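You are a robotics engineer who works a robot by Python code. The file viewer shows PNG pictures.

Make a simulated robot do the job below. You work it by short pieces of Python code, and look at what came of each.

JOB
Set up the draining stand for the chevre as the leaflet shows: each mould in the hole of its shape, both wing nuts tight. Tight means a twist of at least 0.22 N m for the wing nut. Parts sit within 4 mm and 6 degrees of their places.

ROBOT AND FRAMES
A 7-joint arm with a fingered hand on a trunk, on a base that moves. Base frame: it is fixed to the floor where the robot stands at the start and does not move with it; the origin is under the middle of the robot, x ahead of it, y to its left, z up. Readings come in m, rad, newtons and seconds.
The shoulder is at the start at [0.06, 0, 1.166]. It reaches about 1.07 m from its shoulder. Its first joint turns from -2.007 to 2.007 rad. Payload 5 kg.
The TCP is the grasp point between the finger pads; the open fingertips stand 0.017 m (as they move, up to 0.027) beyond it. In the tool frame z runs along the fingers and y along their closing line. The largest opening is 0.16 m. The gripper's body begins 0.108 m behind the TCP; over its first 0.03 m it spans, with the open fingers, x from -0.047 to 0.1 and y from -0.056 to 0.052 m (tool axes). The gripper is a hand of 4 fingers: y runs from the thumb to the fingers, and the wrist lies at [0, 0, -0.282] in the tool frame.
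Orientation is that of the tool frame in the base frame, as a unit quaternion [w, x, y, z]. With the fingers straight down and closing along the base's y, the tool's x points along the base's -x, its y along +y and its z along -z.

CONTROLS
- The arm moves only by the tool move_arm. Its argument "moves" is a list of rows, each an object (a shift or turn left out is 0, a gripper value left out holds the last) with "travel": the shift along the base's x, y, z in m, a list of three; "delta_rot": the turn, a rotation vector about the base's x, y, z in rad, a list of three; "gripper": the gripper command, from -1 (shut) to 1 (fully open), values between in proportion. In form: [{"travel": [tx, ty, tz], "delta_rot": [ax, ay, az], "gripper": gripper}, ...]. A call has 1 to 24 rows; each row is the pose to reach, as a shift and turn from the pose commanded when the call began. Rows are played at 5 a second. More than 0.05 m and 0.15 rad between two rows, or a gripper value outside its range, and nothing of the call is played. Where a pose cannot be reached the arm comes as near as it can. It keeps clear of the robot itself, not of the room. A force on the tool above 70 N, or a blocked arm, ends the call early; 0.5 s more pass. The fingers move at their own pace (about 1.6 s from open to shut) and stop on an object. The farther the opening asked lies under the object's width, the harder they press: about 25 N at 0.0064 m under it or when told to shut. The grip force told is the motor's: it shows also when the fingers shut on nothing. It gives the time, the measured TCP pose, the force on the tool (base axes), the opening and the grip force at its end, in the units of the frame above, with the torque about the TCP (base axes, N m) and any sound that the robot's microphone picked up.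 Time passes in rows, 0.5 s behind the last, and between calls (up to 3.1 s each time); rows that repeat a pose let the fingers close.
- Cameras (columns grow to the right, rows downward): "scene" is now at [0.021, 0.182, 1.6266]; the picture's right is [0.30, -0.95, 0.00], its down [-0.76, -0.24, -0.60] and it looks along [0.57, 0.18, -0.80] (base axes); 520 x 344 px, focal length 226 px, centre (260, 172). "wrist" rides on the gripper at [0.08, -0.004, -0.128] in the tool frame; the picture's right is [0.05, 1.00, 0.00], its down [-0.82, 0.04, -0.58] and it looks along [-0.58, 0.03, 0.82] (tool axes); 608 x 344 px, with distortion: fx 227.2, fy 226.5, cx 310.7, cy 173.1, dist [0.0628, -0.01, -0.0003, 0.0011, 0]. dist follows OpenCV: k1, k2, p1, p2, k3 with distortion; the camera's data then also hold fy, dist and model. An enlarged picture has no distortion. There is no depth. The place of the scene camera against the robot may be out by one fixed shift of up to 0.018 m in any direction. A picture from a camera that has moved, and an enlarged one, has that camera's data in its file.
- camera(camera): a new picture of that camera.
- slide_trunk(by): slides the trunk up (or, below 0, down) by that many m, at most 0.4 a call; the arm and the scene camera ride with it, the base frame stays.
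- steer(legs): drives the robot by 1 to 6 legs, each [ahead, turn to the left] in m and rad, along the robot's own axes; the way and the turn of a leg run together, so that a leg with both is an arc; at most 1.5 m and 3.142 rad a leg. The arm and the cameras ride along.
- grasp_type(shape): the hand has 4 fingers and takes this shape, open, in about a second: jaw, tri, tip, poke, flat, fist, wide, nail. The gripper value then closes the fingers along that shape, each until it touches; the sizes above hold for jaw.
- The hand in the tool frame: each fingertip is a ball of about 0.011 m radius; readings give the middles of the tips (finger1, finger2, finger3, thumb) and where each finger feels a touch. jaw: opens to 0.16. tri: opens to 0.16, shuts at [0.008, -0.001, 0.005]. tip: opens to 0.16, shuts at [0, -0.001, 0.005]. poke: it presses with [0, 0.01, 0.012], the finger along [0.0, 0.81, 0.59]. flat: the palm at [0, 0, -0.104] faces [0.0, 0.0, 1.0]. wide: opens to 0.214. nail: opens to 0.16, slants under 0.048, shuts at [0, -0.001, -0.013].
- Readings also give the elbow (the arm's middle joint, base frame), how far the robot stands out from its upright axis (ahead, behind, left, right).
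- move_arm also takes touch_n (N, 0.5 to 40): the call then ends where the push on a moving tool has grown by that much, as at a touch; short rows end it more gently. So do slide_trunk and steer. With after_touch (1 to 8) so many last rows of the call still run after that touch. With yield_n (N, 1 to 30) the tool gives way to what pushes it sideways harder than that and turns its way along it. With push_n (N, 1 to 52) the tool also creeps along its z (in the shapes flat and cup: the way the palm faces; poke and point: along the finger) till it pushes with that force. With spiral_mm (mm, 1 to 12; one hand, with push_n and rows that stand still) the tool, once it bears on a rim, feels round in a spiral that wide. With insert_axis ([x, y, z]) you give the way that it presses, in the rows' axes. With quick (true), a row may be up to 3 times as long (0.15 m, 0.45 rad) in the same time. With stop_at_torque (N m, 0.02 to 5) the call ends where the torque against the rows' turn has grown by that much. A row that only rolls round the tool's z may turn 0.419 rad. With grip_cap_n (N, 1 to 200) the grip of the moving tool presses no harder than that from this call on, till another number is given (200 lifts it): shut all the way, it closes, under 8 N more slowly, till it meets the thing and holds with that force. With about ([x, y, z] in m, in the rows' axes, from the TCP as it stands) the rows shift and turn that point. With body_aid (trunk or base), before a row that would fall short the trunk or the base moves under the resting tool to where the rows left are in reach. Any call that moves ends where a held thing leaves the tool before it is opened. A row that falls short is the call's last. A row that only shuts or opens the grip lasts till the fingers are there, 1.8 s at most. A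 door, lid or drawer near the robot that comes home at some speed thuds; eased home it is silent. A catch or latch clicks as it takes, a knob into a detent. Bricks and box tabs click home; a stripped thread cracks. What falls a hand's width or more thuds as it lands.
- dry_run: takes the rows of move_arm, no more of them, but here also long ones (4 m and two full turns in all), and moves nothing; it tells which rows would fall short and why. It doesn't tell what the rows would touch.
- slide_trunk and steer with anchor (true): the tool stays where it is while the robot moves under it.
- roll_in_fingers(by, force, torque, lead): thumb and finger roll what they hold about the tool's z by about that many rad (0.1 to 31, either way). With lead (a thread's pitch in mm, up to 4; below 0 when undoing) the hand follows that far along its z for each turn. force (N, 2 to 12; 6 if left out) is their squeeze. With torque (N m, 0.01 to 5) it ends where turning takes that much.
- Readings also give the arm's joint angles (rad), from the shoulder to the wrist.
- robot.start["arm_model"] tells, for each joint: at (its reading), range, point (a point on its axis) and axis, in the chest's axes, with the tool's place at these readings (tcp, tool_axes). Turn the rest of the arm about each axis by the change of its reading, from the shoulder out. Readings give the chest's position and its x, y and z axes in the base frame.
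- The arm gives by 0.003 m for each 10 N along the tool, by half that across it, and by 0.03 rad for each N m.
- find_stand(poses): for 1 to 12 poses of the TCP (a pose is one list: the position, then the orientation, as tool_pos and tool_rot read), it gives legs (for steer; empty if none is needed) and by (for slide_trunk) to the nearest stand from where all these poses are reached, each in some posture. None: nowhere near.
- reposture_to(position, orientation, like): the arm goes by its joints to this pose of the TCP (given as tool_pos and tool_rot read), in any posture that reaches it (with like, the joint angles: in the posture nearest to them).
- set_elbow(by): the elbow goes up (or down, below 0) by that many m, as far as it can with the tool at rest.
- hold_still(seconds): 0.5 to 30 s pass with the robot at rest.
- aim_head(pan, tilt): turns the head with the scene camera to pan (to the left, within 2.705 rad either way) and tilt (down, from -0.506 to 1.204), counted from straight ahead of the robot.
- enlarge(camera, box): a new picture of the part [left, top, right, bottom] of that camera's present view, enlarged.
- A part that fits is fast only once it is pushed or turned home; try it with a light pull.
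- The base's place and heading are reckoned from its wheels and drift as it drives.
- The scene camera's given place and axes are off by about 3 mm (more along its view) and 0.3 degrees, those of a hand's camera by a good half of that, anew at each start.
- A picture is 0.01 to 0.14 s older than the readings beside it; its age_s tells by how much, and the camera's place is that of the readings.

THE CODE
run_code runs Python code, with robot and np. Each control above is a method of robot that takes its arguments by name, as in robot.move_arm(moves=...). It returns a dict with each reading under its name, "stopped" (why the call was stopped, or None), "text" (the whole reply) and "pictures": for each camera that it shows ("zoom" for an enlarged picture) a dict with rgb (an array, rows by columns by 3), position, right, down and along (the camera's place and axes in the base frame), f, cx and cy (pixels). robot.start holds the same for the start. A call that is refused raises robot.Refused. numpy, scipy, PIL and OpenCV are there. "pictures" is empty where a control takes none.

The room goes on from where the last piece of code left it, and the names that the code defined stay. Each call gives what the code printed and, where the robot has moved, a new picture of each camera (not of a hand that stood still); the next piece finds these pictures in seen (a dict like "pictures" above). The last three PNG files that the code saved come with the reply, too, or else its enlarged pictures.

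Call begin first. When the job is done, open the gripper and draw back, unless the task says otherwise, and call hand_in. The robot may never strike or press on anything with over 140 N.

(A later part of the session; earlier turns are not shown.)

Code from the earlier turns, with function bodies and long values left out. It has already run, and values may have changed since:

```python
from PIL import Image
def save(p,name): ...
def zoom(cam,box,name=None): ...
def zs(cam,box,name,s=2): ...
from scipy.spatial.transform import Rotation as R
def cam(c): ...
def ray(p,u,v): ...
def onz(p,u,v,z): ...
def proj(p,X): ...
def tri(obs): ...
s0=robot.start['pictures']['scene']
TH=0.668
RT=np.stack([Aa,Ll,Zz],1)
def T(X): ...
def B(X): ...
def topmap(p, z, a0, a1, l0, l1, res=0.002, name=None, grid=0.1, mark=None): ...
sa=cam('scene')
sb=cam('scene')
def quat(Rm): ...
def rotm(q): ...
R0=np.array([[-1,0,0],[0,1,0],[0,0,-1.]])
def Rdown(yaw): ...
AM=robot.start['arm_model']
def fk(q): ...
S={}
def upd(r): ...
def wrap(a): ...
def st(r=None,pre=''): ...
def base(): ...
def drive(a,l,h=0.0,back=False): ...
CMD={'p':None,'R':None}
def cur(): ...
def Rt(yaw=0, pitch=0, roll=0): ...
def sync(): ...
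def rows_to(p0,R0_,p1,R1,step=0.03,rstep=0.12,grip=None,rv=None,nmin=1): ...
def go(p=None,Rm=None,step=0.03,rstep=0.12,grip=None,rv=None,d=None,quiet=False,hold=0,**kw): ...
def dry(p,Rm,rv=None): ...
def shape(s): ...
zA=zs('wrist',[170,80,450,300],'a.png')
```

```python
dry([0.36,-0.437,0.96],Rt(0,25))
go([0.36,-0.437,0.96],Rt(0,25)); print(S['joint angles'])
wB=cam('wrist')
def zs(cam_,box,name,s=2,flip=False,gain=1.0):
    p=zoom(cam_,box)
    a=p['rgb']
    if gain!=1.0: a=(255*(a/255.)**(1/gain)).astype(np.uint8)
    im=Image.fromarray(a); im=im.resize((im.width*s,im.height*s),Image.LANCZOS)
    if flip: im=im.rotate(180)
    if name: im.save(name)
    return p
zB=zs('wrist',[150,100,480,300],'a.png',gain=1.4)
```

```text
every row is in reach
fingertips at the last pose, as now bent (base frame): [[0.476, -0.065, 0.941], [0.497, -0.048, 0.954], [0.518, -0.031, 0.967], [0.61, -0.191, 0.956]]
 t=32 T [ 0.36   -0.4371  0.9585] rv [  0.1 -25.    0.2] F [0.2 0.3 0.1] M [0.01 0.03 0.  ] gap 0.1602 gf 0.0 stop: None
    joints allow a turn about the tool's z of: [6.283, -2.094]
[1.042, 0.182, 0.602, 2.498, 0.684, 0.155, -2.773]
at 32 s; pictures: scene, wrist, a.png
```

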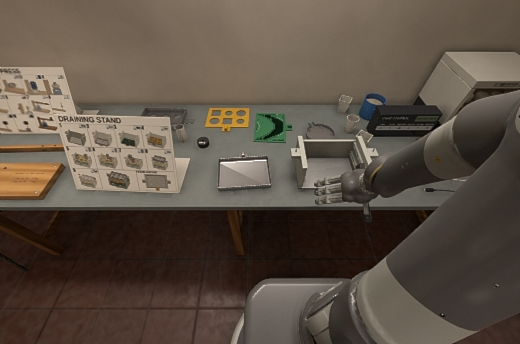

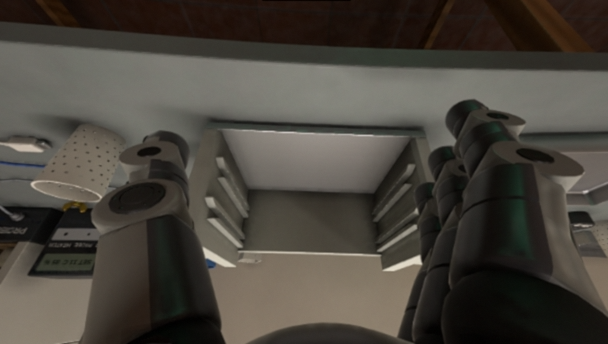

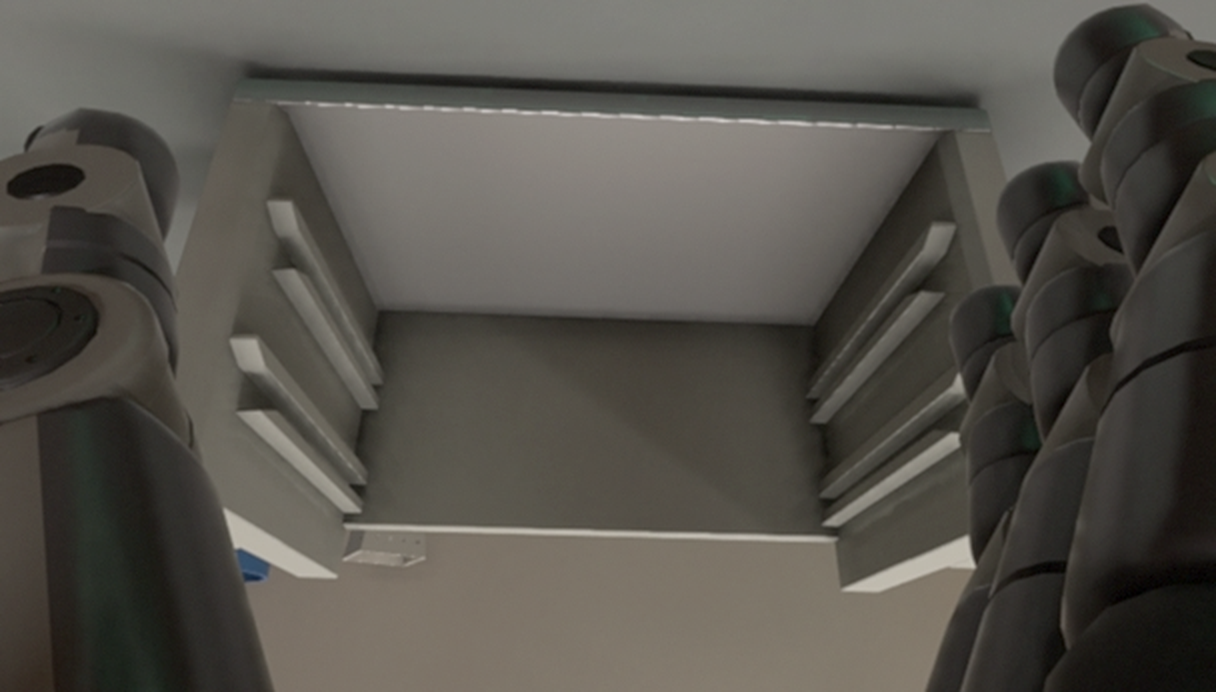

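```python
def o2(p,U,V,s=2): return (p,(U+0.5)/s-0.5,(V+0.5)/s-0.5)
def tt(*obs,nm=''):
    X,e=tri([o2(*o) for o in obs]); print(nm,T(X),np.round(np.array(e)*1000,1)); return T(X)
tt((zA,373,353),(zB,282,104),nm='floor FR')
tt((zA,855,368),(zB,947,131),nm='floor FL')
tt((zA,419,559),(zB,379,310),nm='floor BR')
tt((zA,791,568),(zB,815,325),nm='floor BL')
tt((zA,354,340),(zB,247,79),nm='bot FR')
tt((zA,878,356),(zB,982,108),nm='bot FL')
tt((zA,379,417),(zB,291,201),nm='r1 tip in')
tt((zA,361,417),(zB,267,202),nm='r1 tip out')
tt((zA,374,472),(zB,296,269),nm='u1 in')
tt((zA,346,507),(zB,257,337),nm='r2 tip in')
tt((zA,341,570),(zB,262,410),nm='u2 in')
go([0.47,-0.437,1.06],Rt(0,0)); print(S['joint angles'])
zC=zs('wrist',[150,20,480,220],'a.png',gain=1.3)
```

```text
floor FR [ 0.4519 -0.5442  0.8592] [1.1 1.1]
floor FL [ 0.4446 -0.3117  0.8637] [0.3 0.3]
floor BR [ 0.6128 -0.539   0.8616] [0.1 0.1]
floor BL [ 0.6081 -0.3103  0.8627] [0.5 0.5]
bot FR [ 0.4521 -0.5575  0.849 ] [0.1 0.1]
bot FL [ 0.4471 -0.2955  0.8505] [0.6 0.6]
r1 tip in [ 0.4564 -0.5333  0.8967] [0.2 0.2]
r1 tip out [ 0.4555 -0.5407  0.8981] [0.1 0.1]
u1 in [ 0.4754 -0.5339  0.912 ] [0. 0.]
r2 tip in [ 0.4571 -0.5335  0.9453] [0.1 0.1]
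u2 in [ 0.4721 -0.5326  0.963 ] [0.2 0.2]
 t=34 T [ 0.4665 -0.4371  1.0591] rv [-0.1  0.4  0.3] F [-0.1 -0.1  0.6] M [ 0.03 -0.03 -0.01] gap 0.1602 gf 0.1 stop: None
    joints allow a turn about the tool's z of: [6.283, -1.047]
[0.394, 0.372, 0.15, 1.751, -0.4, 1.208, -2.117]
at 34 s; pictures: scene, wrist, a.png
```

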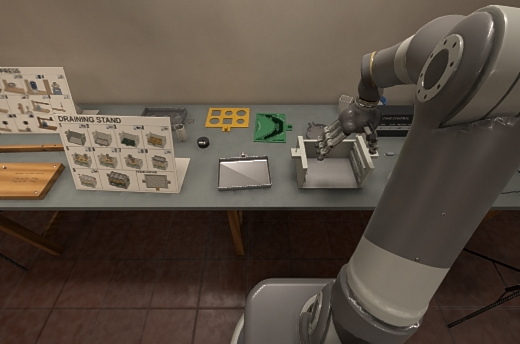

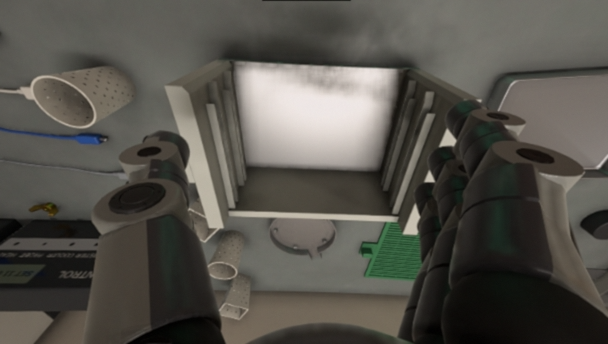

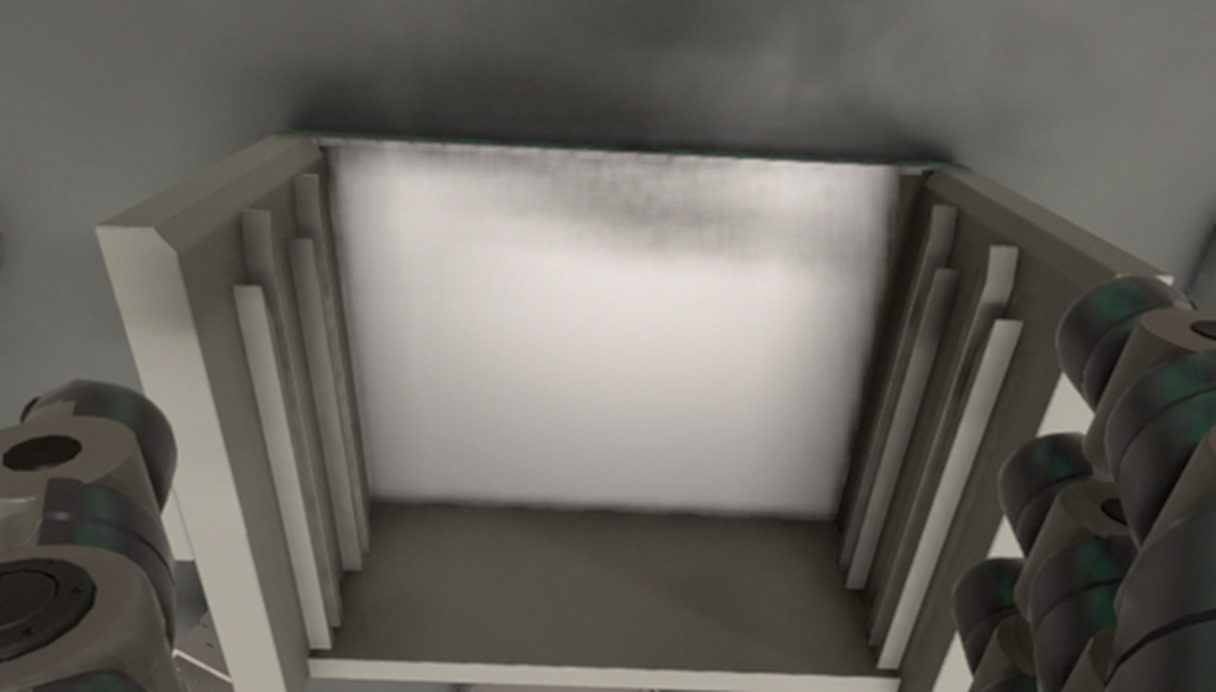

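```python
tt((zA,419,559),(zB,379,310),(zC,370,502),nm='floor BR')
tt((zA,791,568),(zB,815,325),(zC,837,521),nm='floor BL')
tt((zA,354,340),(zB,247,79),(zC,291,130),nm='bot FR')
tt((zA,878,356),(zB,982,108),(zC,953,163),nm='bot FL')
tt((zA,379,417),(zB,291,201),(zC,318,175),nm='r1 R tip in')
tt((zA,850,430),(zB,932,223),(zC,933,205),nm='r1 L tip in')
tt((zA,868,431),(zB,955,224),(zC,957,206),nm='r1 L tip out')
tt((zA,374,472),(zB,296,269),(zC,312,238),nm='u1 R in')
tt((zA,850,485),(zB,919,292),(zC,935,268),nm='u1 L in')
tt((zA,346,507),(zB,257,337),(zC,270,210),nm='r2 R tip in')
tt((zA,326,507),(zB,230,338),(zC,242,210),nm='r2 R tip out')
tt((zA,885,520),(zC,990,246),nm='r2 L tip in')
tt((zA,905,521),(zC,1019,247),nm='r2 L tip out')
tt((zA,341,570),(zB,262,410),(zC,261,286),nm='u2 R in')
tt((zA,320,570),(zB,237,412),(zC,233,285),nm='u2 R out')
tt((zA,886,583),(zC,995,320),nm='u2 L in')
tt((zA,907,584),(zC,1023,321),nm='u2 L out')
tt((zB,252,372),(zC,274,262),nm='r2 R ramp top in')
tt((zB,297,233),(zC,324,222),nm='r1 R ramp top in')
tt((zB,367,484),(zC,342,625),nm='r2 R end')
tt((zB,383,383),(zC,369,552),nm='r1 R end')
tt((zB,362,512),(zC,332,648),nm='u2 R end')
tt((zB,378,408),(zC,362,570),nm='u1 R end')
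tt((zB,344,523),(zC,307,658),nm='back wall top R')
tt((zB,837,536),(zC,898,679),nm='back wall top L')
go([0.56,-0.08,1.04],Rt(0,0)); print(S['joint angles'])
zD=zs('wrist',[150,0,480,200],'a.png',gain=1.3)
```

```text
floor BR [ 0.6031 -0.5373  0.8671] [1.1 1.2 1.5]
floor BL [ 0.6022 -0.3124  0.8659] [0.8 0.7 0.2]
bot FR [ 0.4436 -0.5533  0.8575] [1.2 1.  0.4]
bot FL [ 0.441  -0.3004  0.8566] [1.4 1.3 1.8]
r1 R tip in [ 0.4493 -0.5308  0.9023] [1.1 1.  0.8]
r1 L tip in [ 0.4474 -0.3235  0.9011] [1.2 1.1 0.3]
r1 L tip out [ 0.4474 -0.3156  0.9013] [1.3 1.  0.3]
u1 R in [ 0.4655 -0.5306  0.9185] [1.4 1.3 0.8]
u1 L in [ 0.4637 -0.3242  0.9182] [1.2 1.  0.3]
r2 R tip in [ 0.4492 -0.5308  0.9498] [1.3 1.2 0.9]
r2 R tip out [ 0.4495 -0.5385  0.9502] [1.1 1.1 0.9]
r2 L tip in [ 0.4471 -0.324   0.9506] [0.3 0.3]
r2 L tip out [ 0.4468 -0.3161  0.9511] [0. 0.]
u2 R in [ 0.4656 -0.5307  0.9661] [1.1 1.  0.9]
u2 R out [ 0.4654 -0.538   0.9668] [0.8 1.  0.9]
u2 L in [ 0.463  -0.3242  0.9673] [0. 0.]
u2 L out [ 0.4628 -0.3163  0.9676] [0.1 0.1]
r2 R ramp top in [ 0.4616 -0.5328  0.9545] [1.6 1.6]
r1 R ramp top in [ 0.4632 -0.5313  0.9048] [0.4 0.4]
r2 R end [ 0.6028 -0.529   0.9538] [0.6 0.6]
r1 R end [ 0.6039 -0.5297  0.905 ] [0.9 0.9]
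u2 R end [ 0.6034 -0.5295  0.9661] [0.7 0.7]
u1 R end [ 0.6041 -0.53    0.9175] [0.7 0.7]
back wall top R [ 0.6043 -0.5372  0.971 ] [1.1 1.1]
back wall top L [ 0.6037 -0.314   0.97  ] [0.3 0.3]
 t=37 T [ 0.5595 -0.08    1.0406] rv [-0.3  0.1  0.2] F [-0.3 -0.3  0.3] M [ 0.04 -0.    0.  ] gap 0.1602 gf 0.1 stop: None
    joints allow a turn about the tool's z of: [6.109, -1.571]
[-0.182, 0.672, 0.248, 1.332, -0.56, 1.375, -1.51]
at 37 s; pictures: scene, wrist, a.png
```

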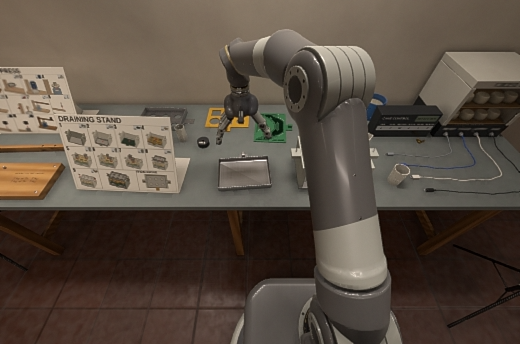

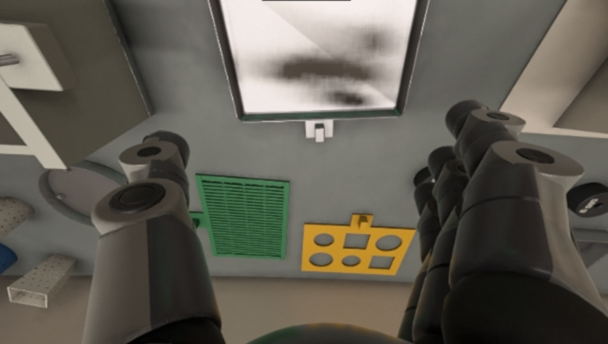

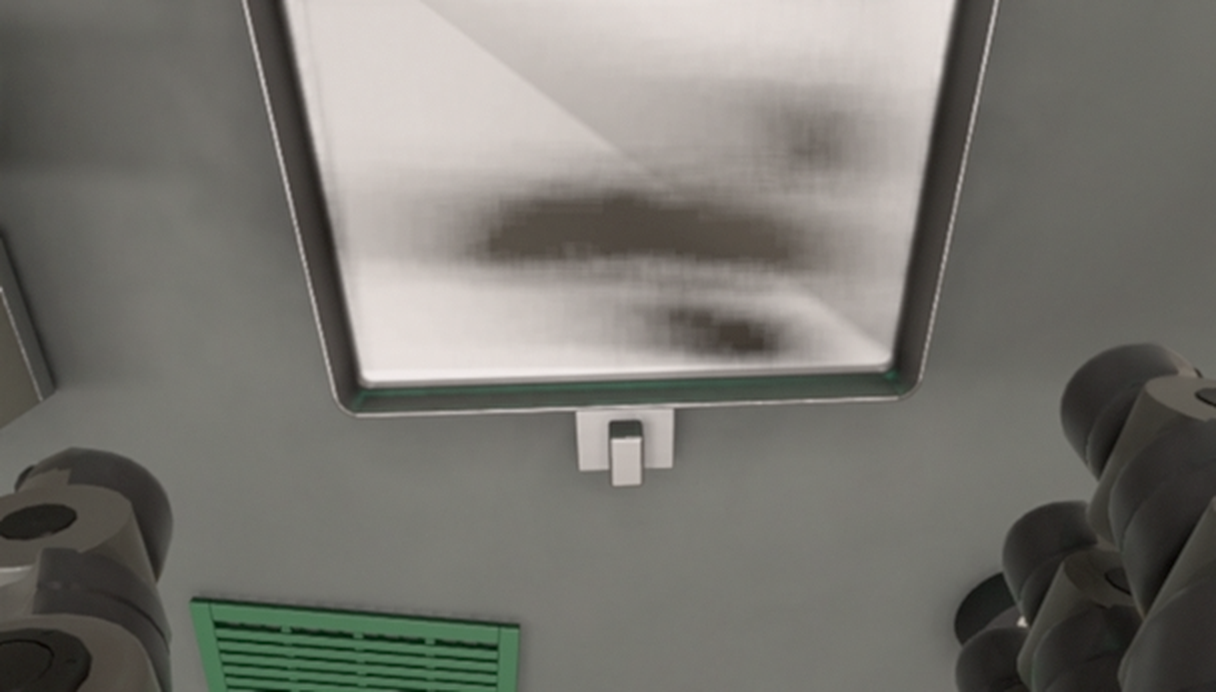

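```python
zD2=zs('wrist',[270,90,370,160],'b.png',gain=1.2)
go([0.64,-0.07,1.0],rv=[0,0,-np.pi],rstep=0.14); print(S['joint angles'])
shape('tip')
zE=zs('wrist',[120,0,500,300],'a.png',gain=1.3)
```

```text
t=42 T [ 0.6413 -0.0695  0.9994] rv [  0.3   0.5 179.9] F [-0.1 -0.3 -0.2] M [ 0.01  0.01 -0.02] gap 0.1602 gf 0.0 stop: None
    joints allow a turn about the tool's z of: [2.618, -4.538]
[-0.496, 0.969, -0.401, 0.937, -0.115, 1.541, 1.29]
 t=43 T [ 0.6412 -0.0693  0.9996] rv [  -0.2   -0.5 -179.6] F [-0.3 -0.2 -0.1] M [ 0.01 -0.02 -0.01] gap 0.1602 gf 0.1 stop: None
[[0.0298, 0.1245, -0.0144], [-0.0009, 0.0901, 0.0062], [-0.031, 0.1236, -0.014], [-0.0007, -0.0927, 0.004]]
at 43 s; pictures: scene, wrist, b.png, a.png
```

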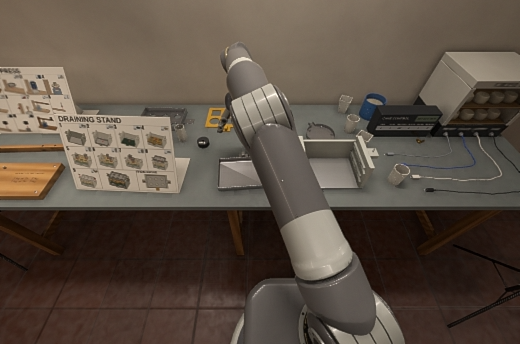

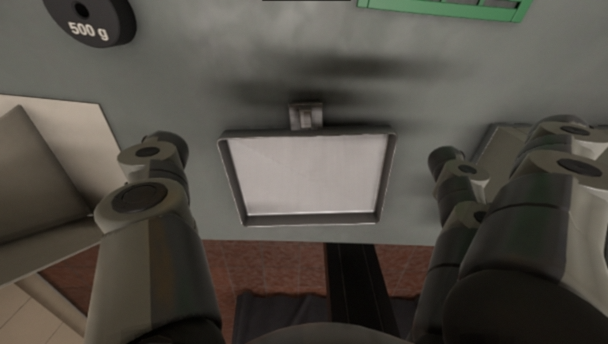

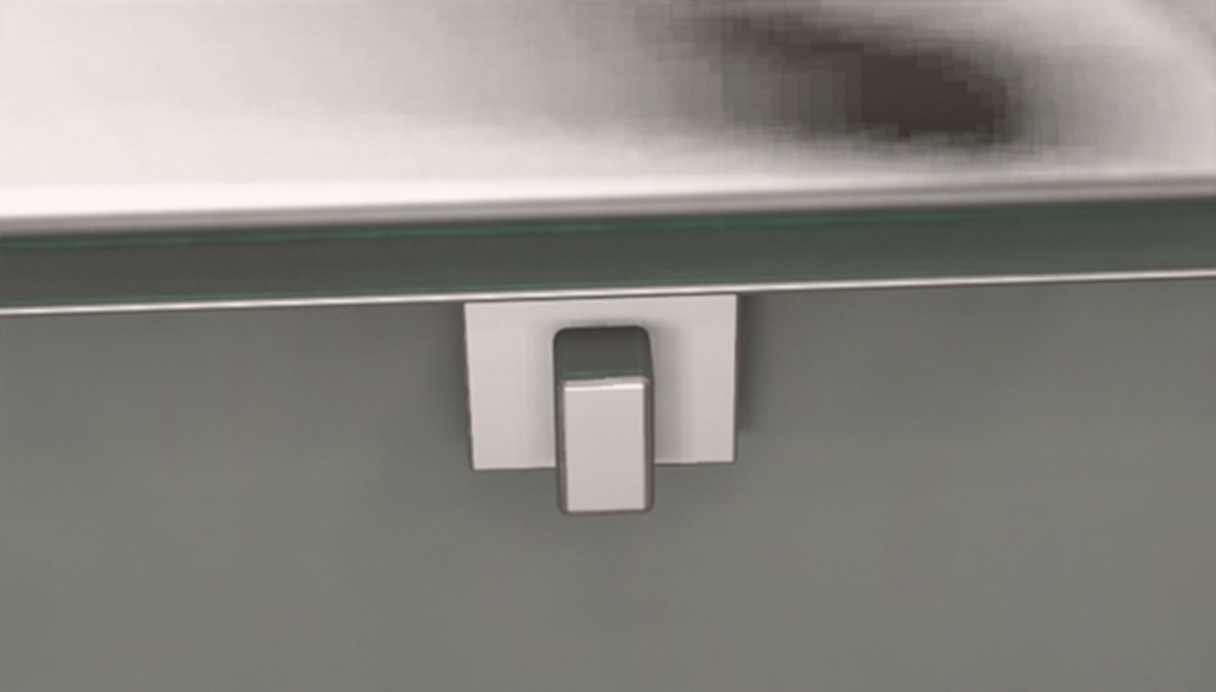

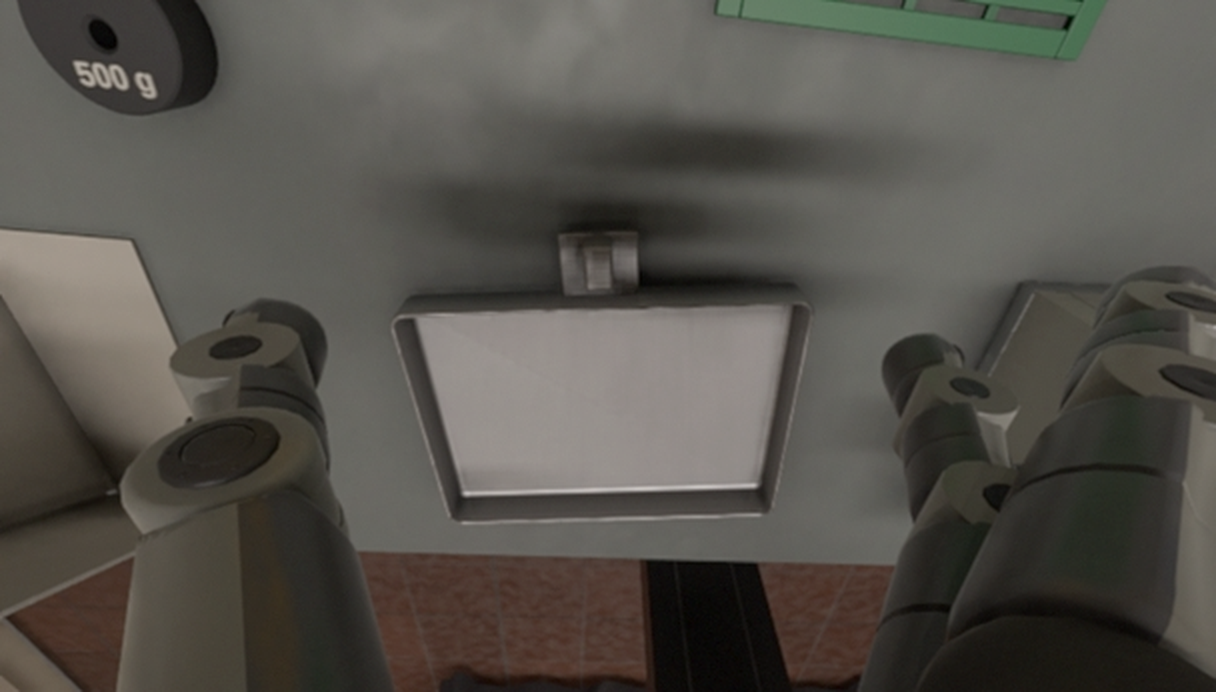

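```python
zE2=zs('wrist',[260,85,360,145],'a.png',gain=1.5)
tt((zD2,473,468),(zE,638,231),nm='tab R')
tt((zD2,735,461),(zE,559,232),nm='tab L')
a=topmap(zE,0.877,0.42,0.68,-0.22,0.06,0.0004,'b.png',grid=0.02)
```

```text
tab R [ 0.632  -0.0843  0.8589] [0.2 0.2]
tab L [ 0.629  -0.0446  0.8579] [0. 0.]
at 43 s; pictures: a.png, b.png
```

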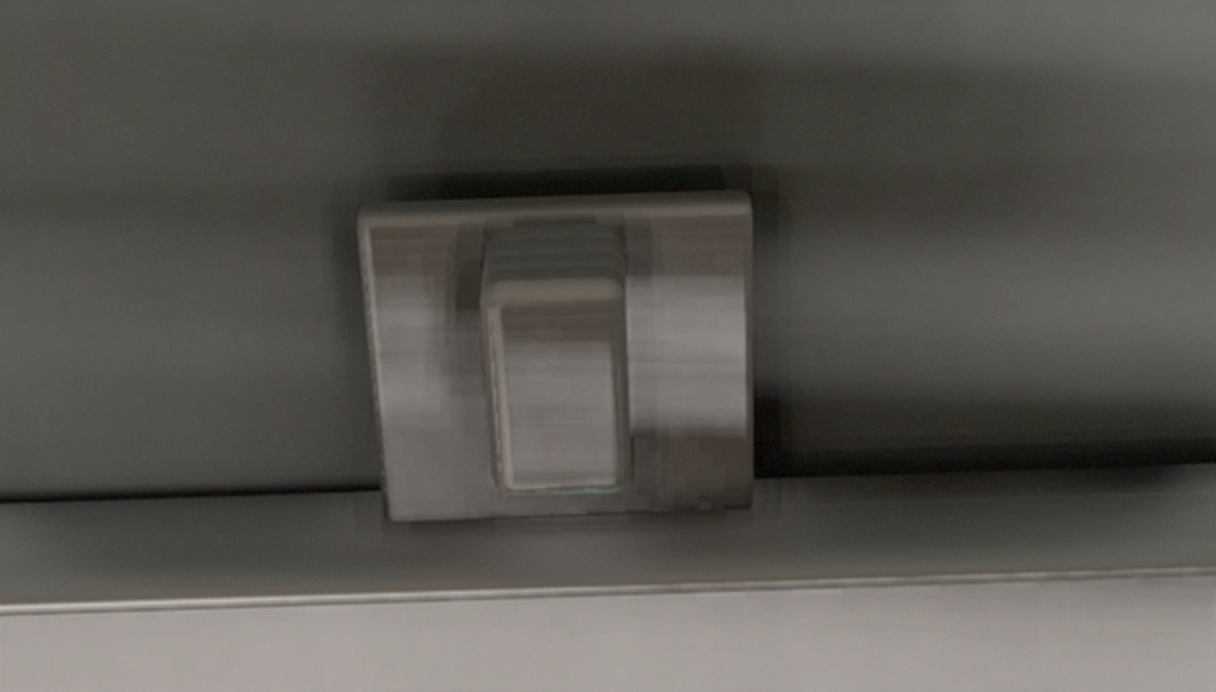

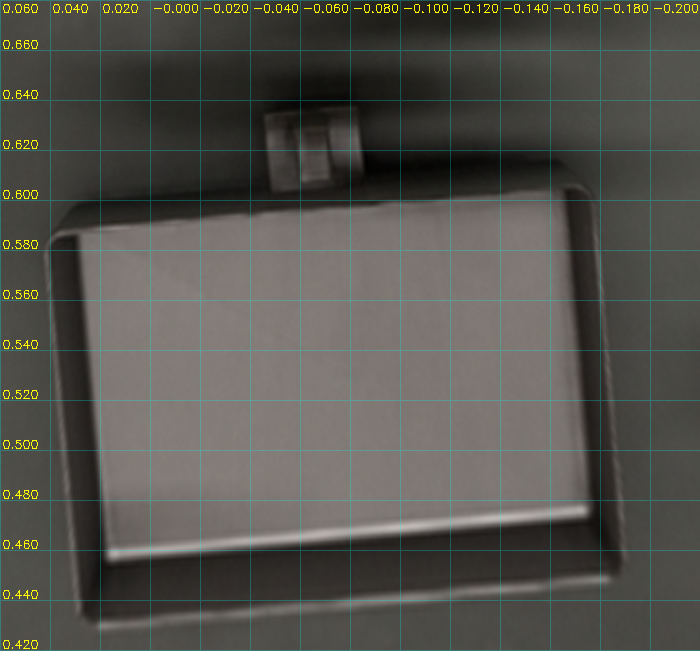

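```python
k1=tt((zD2,563,513),(zE2,621,288),nm='knob far R')
k2=tt((zD2,648,511),(zE2,490,292),nm='knob far L')
k3=tt((zD2,562,383),(zE2,625,488),nm='knob near R')
k4=tt((zD2,647,380),(zE2,503,491),nm='knob near L')
print((k1+k2+k3+k4)/4)
tt((zD,340,408),(zE,808,308),nm='rim R')
tt((zD,915,391),(zE,396,322),nm='rim L')
for z in (0.877,0.88,0.883):
    print(z,[T(onz(*o2(zE,*u),z)) for u in [(450,315),(750,306),(470,520),(750,515)]],[T(onz(*o2(zD,*u),z)) for u in [(400,414),(850,400)]])
```

```text
knob far R [ 0.6291 -0.0711  0.8778] [0.2 0.2]
knob far L [ 0.628  -0.0587  0.8778] [0.1 0.1]
knob near R [ 0.6086 -0.0727  0.8786] [0.2 0.2]
knob near L [ 0.6076 -0.0606  0.8784] [0.1 0.1]
[ 0.6183 -0.0658  0.8781]
rim R [ 0.6025 -0.1758  0.8761] [1.2 1.2]
rim L [0.5831 0.0395 0.877 ] [0.6 0.6]
0.877 [array([0.5889, 0.0103, 0.877 ]), array([ 0.6025, -0.144 ,  0.877 ]), array([0.4327, 0.0148, 0.877 ]), array([ 0.4477, -0.1764,  0.877 ])] [array([ 0.6036, -0.154 ,  0.877 ]), array([0.5881, 0.0167, 0.877 ])]
0.88 [array([0.5904, 0.0095, 0.88  ]), array([ 0.6039, -0.143 ,  0.88  ]), array([0.4362, 0.0138, 0.88  ]), array([ 0.451, -0.175,  0.88 ])] [array([ 0.6023, -0.1533,  0.88  ]), array([0.587 , 0.0156, 0.88  ])]
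0.883 [array([0.592 , 0.0086, 0.883 ]), array([ 0.6053, -0.1421,  0.883 ]), array([0.4396, 0.0129, 0.883 ]), array([ 0.4542, -0.1737,  0.883 ])] [array([ 0.601 , -0.1526,  0.883 ]), array([0.5859, 0.0146, 0.883 ])]
at 43 s; pictures: none, as the robot has not moved
```

```python
def G(gap): return float(np.clip(gap/0.08-1,-1,1))
def grip(gap,n=3,**kw):
    r=upd(robot.move_arm(moves=[{'gripper':G(gap)}]*n,**kw)); st(r); print('   tips',r['fingertips']); return r
def tips():
    p,Rm=cur(); return np.array(S['fingertips'])@Rm.T+p
grip(0.03)
go([0.6183,-0.0658,0.91],Rt(-175),hold=2)
print(tips()); print(S['text'])
zF=zs('wrist',[200,90,420,230],'a.png',gain=1.4)
```

```text
t=47 T [ 0.6411 -0.0692  0.9995] rv [  -0.2   -0.5 -179.6] F [-0.2 -0.3 -0.3] M [ 0.02 -0.03  0.03] gap 0.032 gf 0.0 stop: None
    mean force: [0.1, -0.03, 0.22] | joints allow a turn about the tool's z of: [2.618, -4.538]
   tips [[0.0297, 0.1189, -0.0089], [0.0002, 0.0248, 0.0062], [-0.0301, 0.1163, -0.0074], [0.0003, -0.0282, 0.0039]]
 t=48 T [ 0.6175 -0.0651  0.9098] rv [   0.1   -0.2 -174.9] F [ 0.   0.  -0.4] M [0.03 0.02 0.04] gap 0.032 gf 0.0 stop: None
    mean force: [0.36, 0.05, -0.23] | joints allow a turn about the tool's z of: [2.618, -4.712]
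[[ 0.6582 -0.1807  0.9209]
 [ 0.6199 -0.0898  0.9037]
 [ 0.5987 -0.1903  0.9234]
 [ 0.6153 -0.037   0.9058]]
t: 48.1
tool_pos: [0.5251, 0.3314, 0.9098]
tool_rot: [0.001, 0.929, 0.369, 0.001]
force: [0.0, 0.0, -0.4]
mean force: [0.36, 0.05, -0.23]
moment: [0.01, 0.03, 0.04]
finger_gap: 0.032
grasp_force: 0.0
shape: tip
fingertips: [[0.0304, 0.1188, -0.0108], [0.0002, 0.0248, 0.0062], [-0.0297, 0.1231, -0.0133], [0.0003, -0.0282, 0.0039]]
joint angles: [-0.517, 0.993, -0.354, 1.126, -0.017, 1.267, 1.292]
elbow: [0.2885, 0.0515, 1.3447]
joints allow a turn about the tool's z of: [2.618, -4.712]
trunk travel left (down, up): [-0.775, 0.215]
robot x, y, heading: [0.1019, -0.2977, 0.673]
stands out: [0.83, 0.302, 0.345, 0.345]
chest position: [0.1032, -0.298, 1.1652]
chest axes: [[0.78, 0.6258, -0.0002], [-0.6258, 0.78, -0.0003], [0.0, 0.0003, 1.0]]
head pan, tilt: [0.0, 0.899]
at 48 s; pictures: scene, wrist, a.png
```

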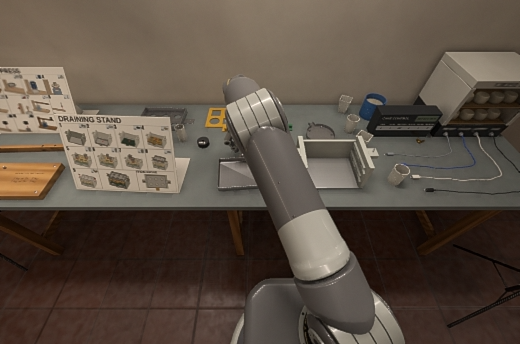

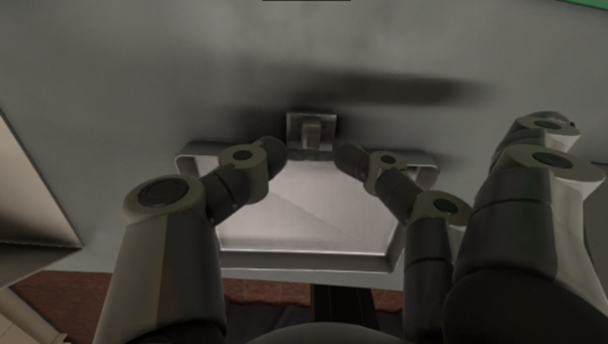

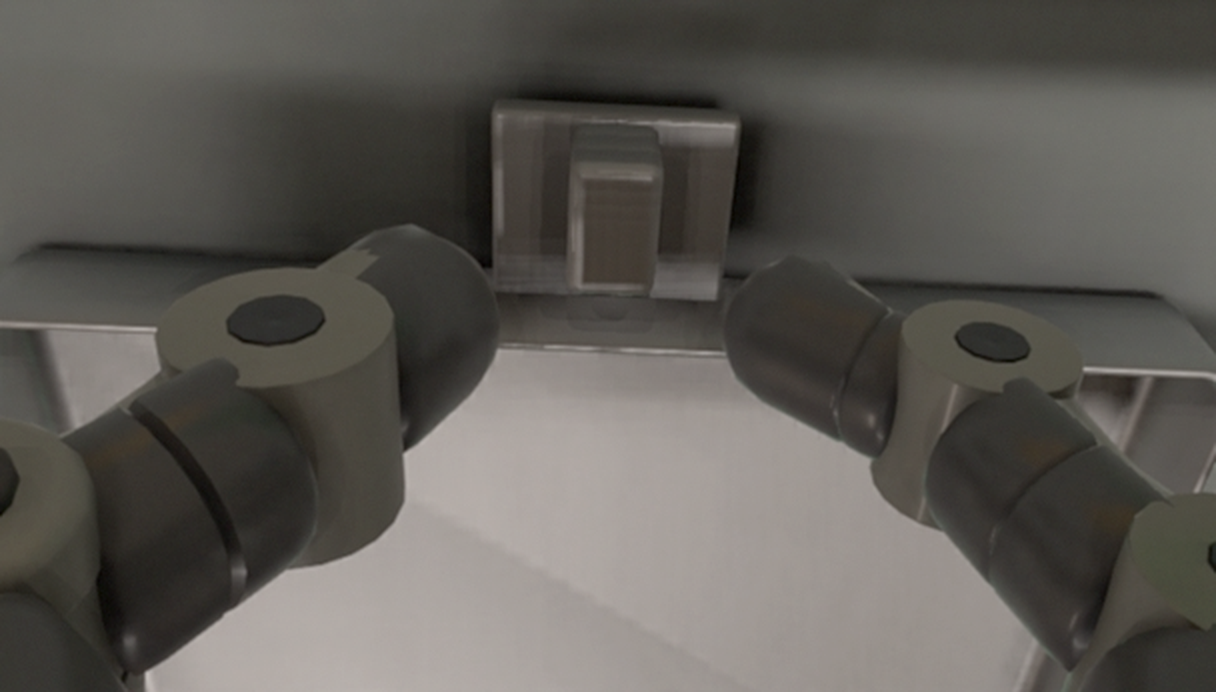

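```python
for u in [(583,176),(653,178),(580,285),(650,290)]: print(T(onz(*o2(zF,*u),0.878)))
go([0.6183,-0.0645,0.885],step=0.01)
go([0.6183,-0.0645,0.868],step=0.002,touch_n=2.5)
print(tips()); print(S['text'])
zF=zs('wrist',[200,90,420,230],'a.png',gain=1.4)
```

```text
[ 0.6263 -0.0606  0.878 ]
[ 0.6275 -0.0712  0.878 ]
[ 0.6076 -0.0625  0.878 ]
[ 0.6082 -0.0738  0.878 ]
 t=49 T [ 0.6183 -0.0643  0.8857] rv [   0.1   -0.2 -174.9] F [ 0.5 -0.9  0.4] M [-0.02  0.    0.  ] gap 0.032 gf 0.0 stop: None
    joints allow a turn about the tool's z of: [2.443, -4.712]
 t=51 T [ 0.6174 -0.0632  0.8762] rv [   0.1   -0.2 -174.9] F [-0.1 -0.6  0.6] M [-0.03 -0.02 -0.03] gap 0.031 gf 0.1 stop: stopped in row 7: the force on the tool changed by as much as was asked; the commanded pose now lies on the row's line, as far along as the tool got
    touch: [-, [0.0003, 0.0213, 0.0154], -, -] | joints allow a turn about the tool's z of: [2.269, -4.712] | stopped in row 7: the force on the tool changed by as much as was asked; the commanded pose now lies on the row's line, as far along as the tool got
[[ 0.6582 -0.1789  0.8873]
 [ 0.6198 -0.0898  0.8708]
 [ 0.5987 -0.1884  0.8898]
 [ 0.6153 -0.0351  0.8722]]
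t: 51.1
tool_pos: [0.5239, 0.3328, 0.8762]
tool_rot: [0.001, 0.929, 0.369, 0.001]
force: [0.3, -0.5, 0.6]
moment: [-0.01, -0.03, -0.03]
finger_gap: 0.031
grasp_force: 0.1
shape: tip
fingertips: [[0.0304, 0.1188, -0.0108], [0.0, 0.0266, 0.0055], [-0.0297, 0.1231, -0.0133], [0.0003, -0.0282, 0.0039]]
touch: [-, [0.0003, 0.0213, 0.0154], -, -]
joint angles: [-0.513, 1.042, -0.344, 1.124, 0.01, 1.21, 1.309]
elbow: [0.2919, 0.0602, 1.3296]
joints allow a turn about the tool's z of: [2.269, -4.712]
trunk travel left (down, up): [-0.774, 0.216]
robot x, y, heading: [0.1019, -0.2977, 0.673]
stands out: [0.831, 0.302, 0.345, 0.345]
chest position: [0.1032, -0.2983, 1.1652]
chest axes: [[0.78, 0.6258, 0.0], [-0.6258, 0.78, -0.0001], [-0.0001, 0.0001, 1.0]]
head pan, tilt: [0.0, 0.899]
stopped in row 7: the force on the tool changed by as much as was asked; the commanded pose now lies on the row's line, as far along as the tool got
at 51 s; pictures: scene, wrist, a.png
```

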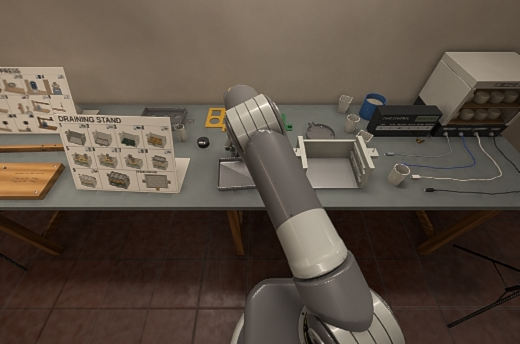

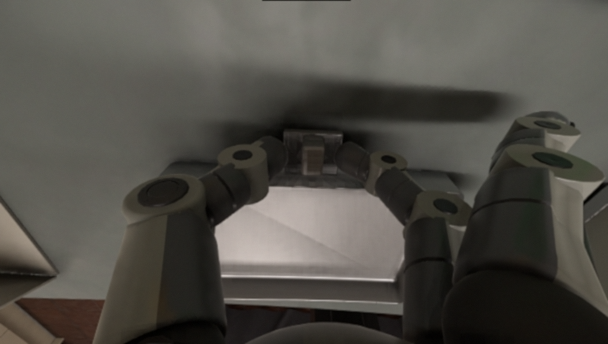

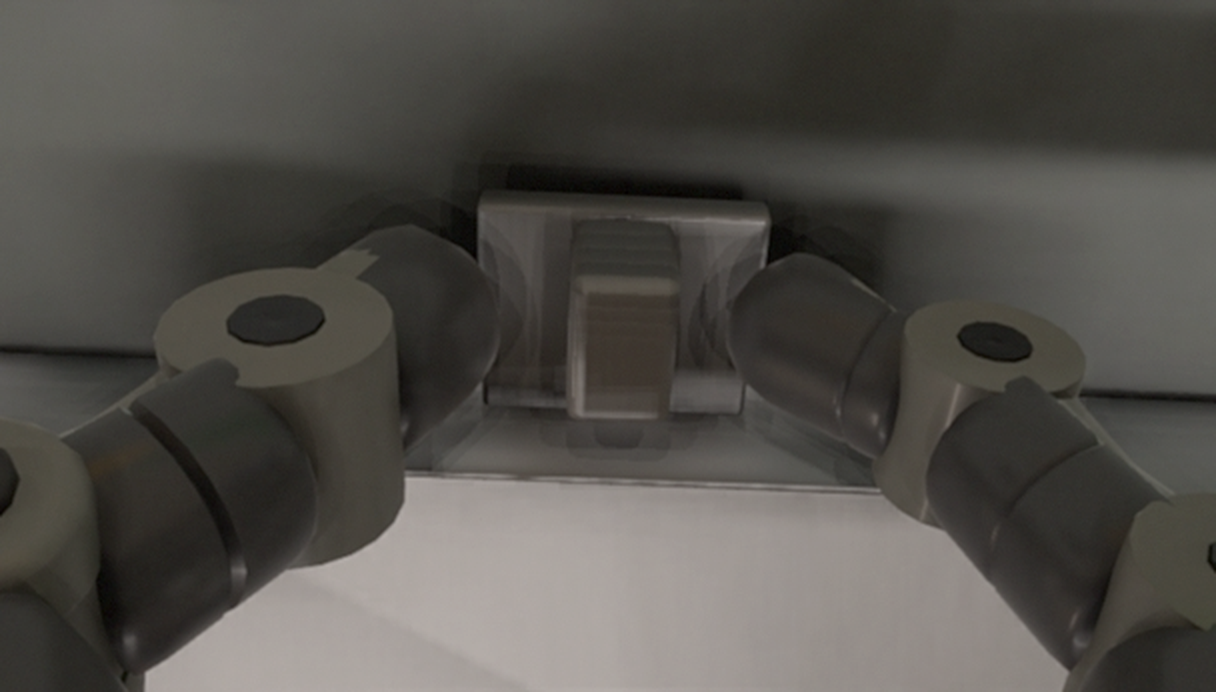

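```python
go([0.616,-0.067,0.879],Rt(-175),step=0.003,hold=1)
grip(0.0,n=4)
print(S['text'])
zF=zs('wrist',[150,60,470,300],'a.png',gain=1.4)
go(d=[0,0,0.015],step=0.004,hold=4)
print(S['text'])
zG=zs('wrist',[150,60,470,300],'b.png',gain=1.4)
```

```text
t=52 T [ 0.6162 -0.0669  0.8786] rv [   0.3   -0.3 -174.9] F [-0.   0.4 -0.2] M [ 0.02 -0.02  0.01] gap 0.0311 gf 0.0 stop: None
    joints allow a turn about the tool's z of: [2.443, -4.712]
 t=54 T [ 0.6163 -0.0672  0.8785] rv [  -0.    -0.6 -174.7] F [ 1.1 -0.6  0.4] M [-0.13  0.03  0.04] gap 0.0165 gf 24.5 stop: None
    mean force: [0.14, 0.11, 0.14] | touch: [-, [-0.0005, 0.0168, 0.0182], [-0.03, 0.1064, 0.0022], [0.0, -0.0201, 0.0153]] | joints allow a turn about the tool's z of: [2.443, -4.712]
   tips [[0.0298, 0.1076, -0.0015], [0.0, 0.0186, 0.0072], [-0.0301, 0.1129, -0.0051], [0.0001, -0.02, 0.0035]]
t: 53.8
tool_pos: [0.5254, 0.329, 0.8785]
tool_rot: [0.003, 0.929, 0.371, 0.001]
force: [1.2, 0.2, 0.4]
mean force: [0.14, 0.11, 0.14]
moment: [-0.12, -0.06, 0.04]
finger_gap: 0.0165
grasp_force: 24.5
shape: tip
fingertips: [[0.0298, 0.1076, -0.0015], [0.0, 0.0186, 0.0072], [-0.0301, 0.1129, -0.0051], [0.0001, -0.02, 0.0035]]
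touch: [-, [-0.0005, 0.0168, 0.0182], [-0.03, 0.1064, 0.0022], [0.0, -0.0201, 0.0153]]
joint angles: [-0.513, 1.033, -0.346, 1.133, 0.007, 1.211, 1.306]
elbow: [0.2918, 0.0567, 1.3273]
joints allow a turn about the tool's z of: [2.443, -4.712]
trunk travel left (down, up): [-0.774, 0.216]
robot x, y, heading: [0.1019, -0.2977, 0.673]
stands out: [0.83, 0.302, 0.345, 0.345]
chest position: [0.1032, -0.2982, 1.1652]
chest axes: [[0.78, 0.6257, -0.0001], [-0.6257, 0.78, -0.0001], [0.0, 0.0002, 1.0]]
head pan, tilt: [0.0, 0.899]
 t=56 T [ 0.6178 -0.0688  0.8924] rv [   0.2   -0.6 -174.8] F [-0.2 -0.4 -2.2] M [-0.14 -0.05 -0.03] gap 0.0165 gf 25.3 stop: None
    mean force: [-0.5, -0.4, -2.28] | touch: [-, [0.0011, 0.0171, 0.0182], [-0.0303, 0.1063, 0.0044], [-0.0012, -0.02, 0.0161]] | joints allow a turn about the tool's z of: [2.443, -4.712]
t: 55.5
tool_pos: [0.5276, 0.3287, 0.8924]
tool_rot: [0.003, 0.929, 0.37, 0.002]
force: [0.1, -0.4, -2.2]
mean force: [-0.5, -0.4, -2.28]
moment: [-0.08, -0.13, -0.03]
finger_gap: 0.0165
grasp_force: 25.3
shape: tip
fingertips: [[0.0297, 0.1063, -0.0008], [0.0, 0.0186, 0.0072], [-0.0299, 0.1105, -0.0046], [0.0001, -0.02, 0.0035]]
touch: [-, [0.0011, 0.0171, 0.0182], [-0.0303, 0.1063, 0.0044], [-0.0012, -0.02, 0.0161]]
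joint angles: [-0.517, 1.012, -0.351, 1.136, -0.003, 1.229, 1.302]
elbow: [0.2882, 0.0568, 1.339]
joints allow a turn about the tool's z of: [2.443, -4.712]
trunk travel left (down, up): [-0.774, 0.216]
robot x, y, heading: [0.1019, -0.2977, 0.673]
stands out: [0.83, 0.302, 0.345, 0.345]
chest position: [0.1033, -0.298, 1.1652]
chest axes: [[0.78, 0.6258, -0.0002], [-0.6258, 0.78, -0.0002], [0.0, 0.0003, 1.0]]
head pan, tilt: [0.0, 0.899]
at 56 s; pictures: scene, wrist, a.png, b.png
```

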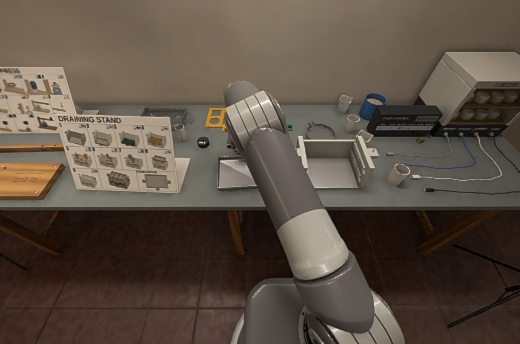

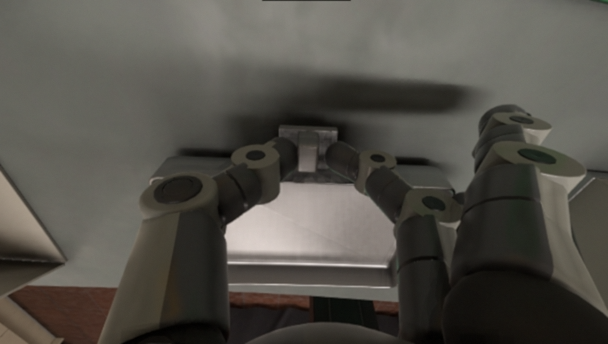

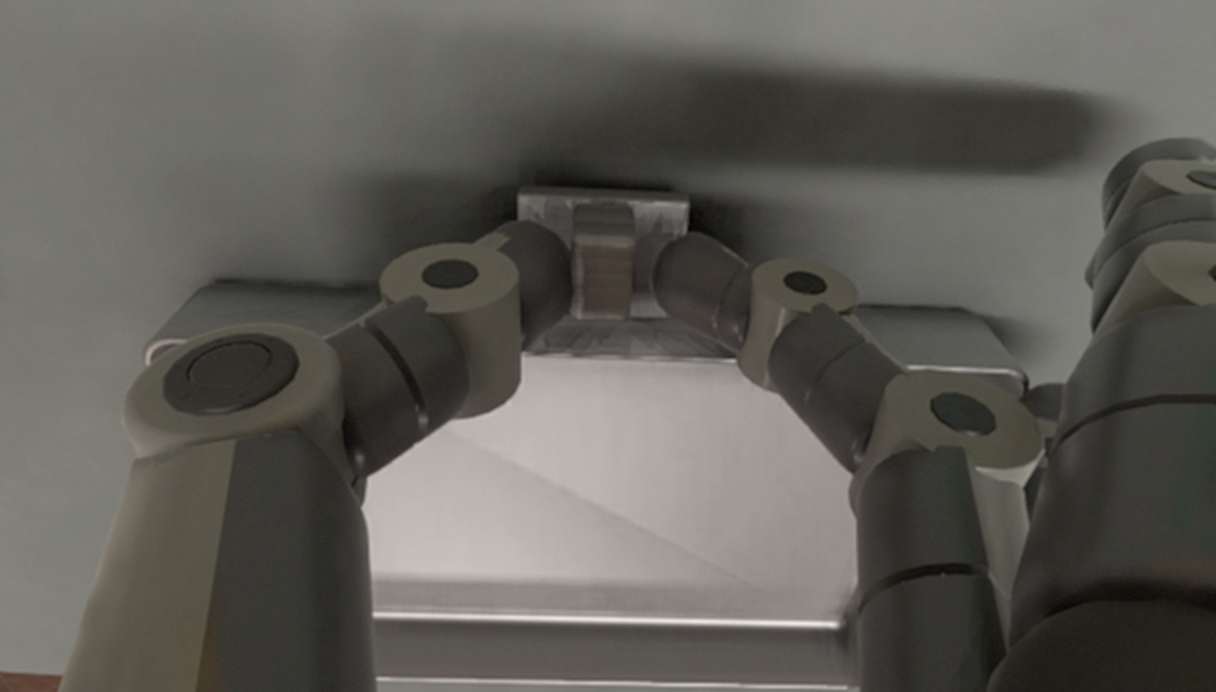

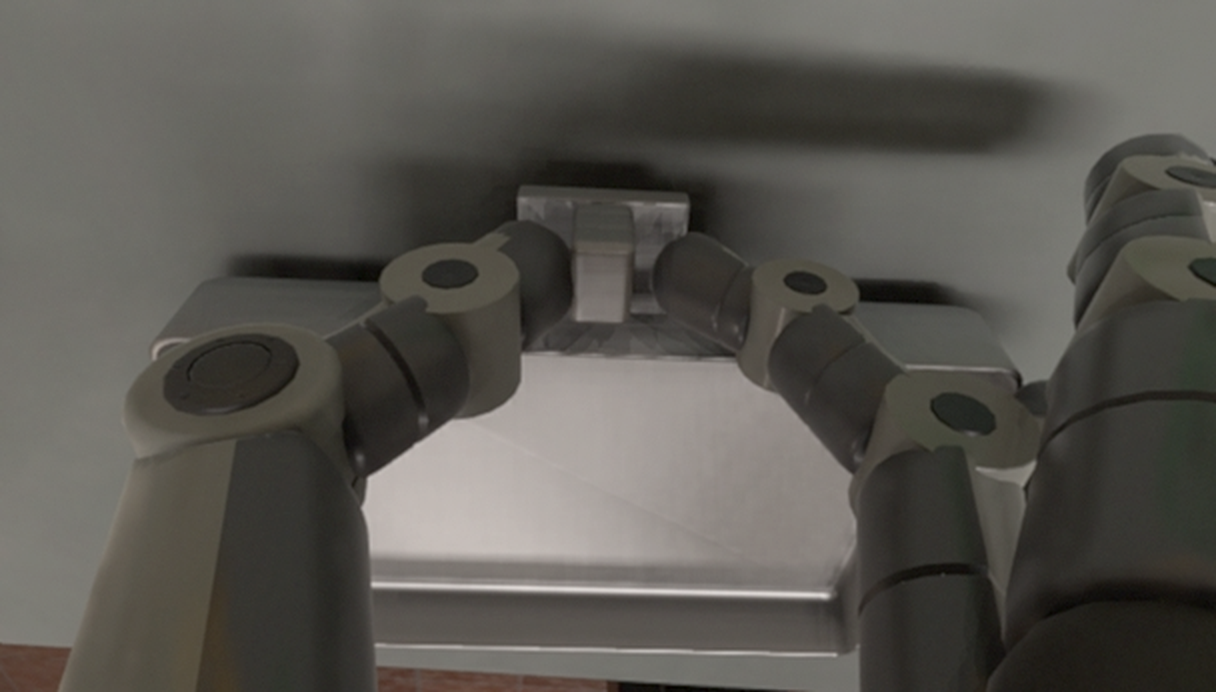

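```python
go([0.616,-0.067,0.879],step=0.003,hold=2)
grip(0.04,n=3)
go(d=[0,0,0.08],step=0.02)
shape('wide')
go([0.52,-0.08,0.98],rv=[0,0,np.radians(-90)],rstep=0.14); print(S['joint angles'])
zH=zs('wrist',[100,0,520,300],'a.png',gain=1.3)
```

```text
t=57 T [ 0.6171 -0.0668  0.8799] rv [  -0.5   -0.9 -174.8] F [2.4 0.9 1. ] M [-0.35  0.16  0.  ] gap 0.0165 gf 25.3 stop: None
    mean force: [0.61, 0.76, 1.44] | touch: [-, [0.0009, 0.017, 0.0178], [-0.0296, 0.1065, 0.0029], [-0.001, -0.0196, 0.0154]] | joints allow a turn about the tool's z of: [2.443, -4.712]
 t=59 T [ 0.6173 -0.0667  0.8797] rv [  -0.1   -0.2 -174.8] F [-1.5 -0.2 -0.2] M [ 0.01 -0.01  0.  ] gap 0.0403 gf 0.1 stop: None
    mean force: [-0.08, 0.18, 0.32] | joints allow a turn about the tool's z of: [2.443, -4.712]
   tips [[0.0296, 0.1253, -0.0151], [-0.0002, 0.0311, 0.0071], [-0.0305, 0.119, -0.0103], [-0.0003, -0.0331, 0.0037]]
 t=60 T [ 0.6172 -0.0682  0.959 ] rv [   0.1   -0.2 -174.8] F [0.6 0.9 0.1] M [ 0.04 -0.03  0.02] gap 0.0403 gf 0.0 stop: None
    joints allow a turn about the tool's z of: [2.793, -4.712]
 t=61 T [ 0.6172 -0.0682  0.9585] rv [  -0.1   -0.2 -174.8] F [-0.4  0.2 -0.9] M [-0.01 -0.   -0.01] gap 0.1702 gf 0.1 stop: None
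[[0.0297, 0.119, -0.0115], [0.0002, 0.1147, -0.0107], [-0.0302, 0.1198, -0.012], [0.0, -0.1142, -0.0124]]
 t=64 T [ 0.5211 -0.0801  0.9799] rv [ 0.   0.1 95.1] F [ 0.6 -0.4 -0.4] M [-0.04  0.02 -0.01] gap 0.2124 gf 0.0 stop: None
    joints allow a turn about the tool's z of: [1.571, -6.283]
[-0.894, 0.782, -0.796, 1.548, 0.257, 1.264, 2.656]
at 64 s; pictures: scene, wrist, a.png
```

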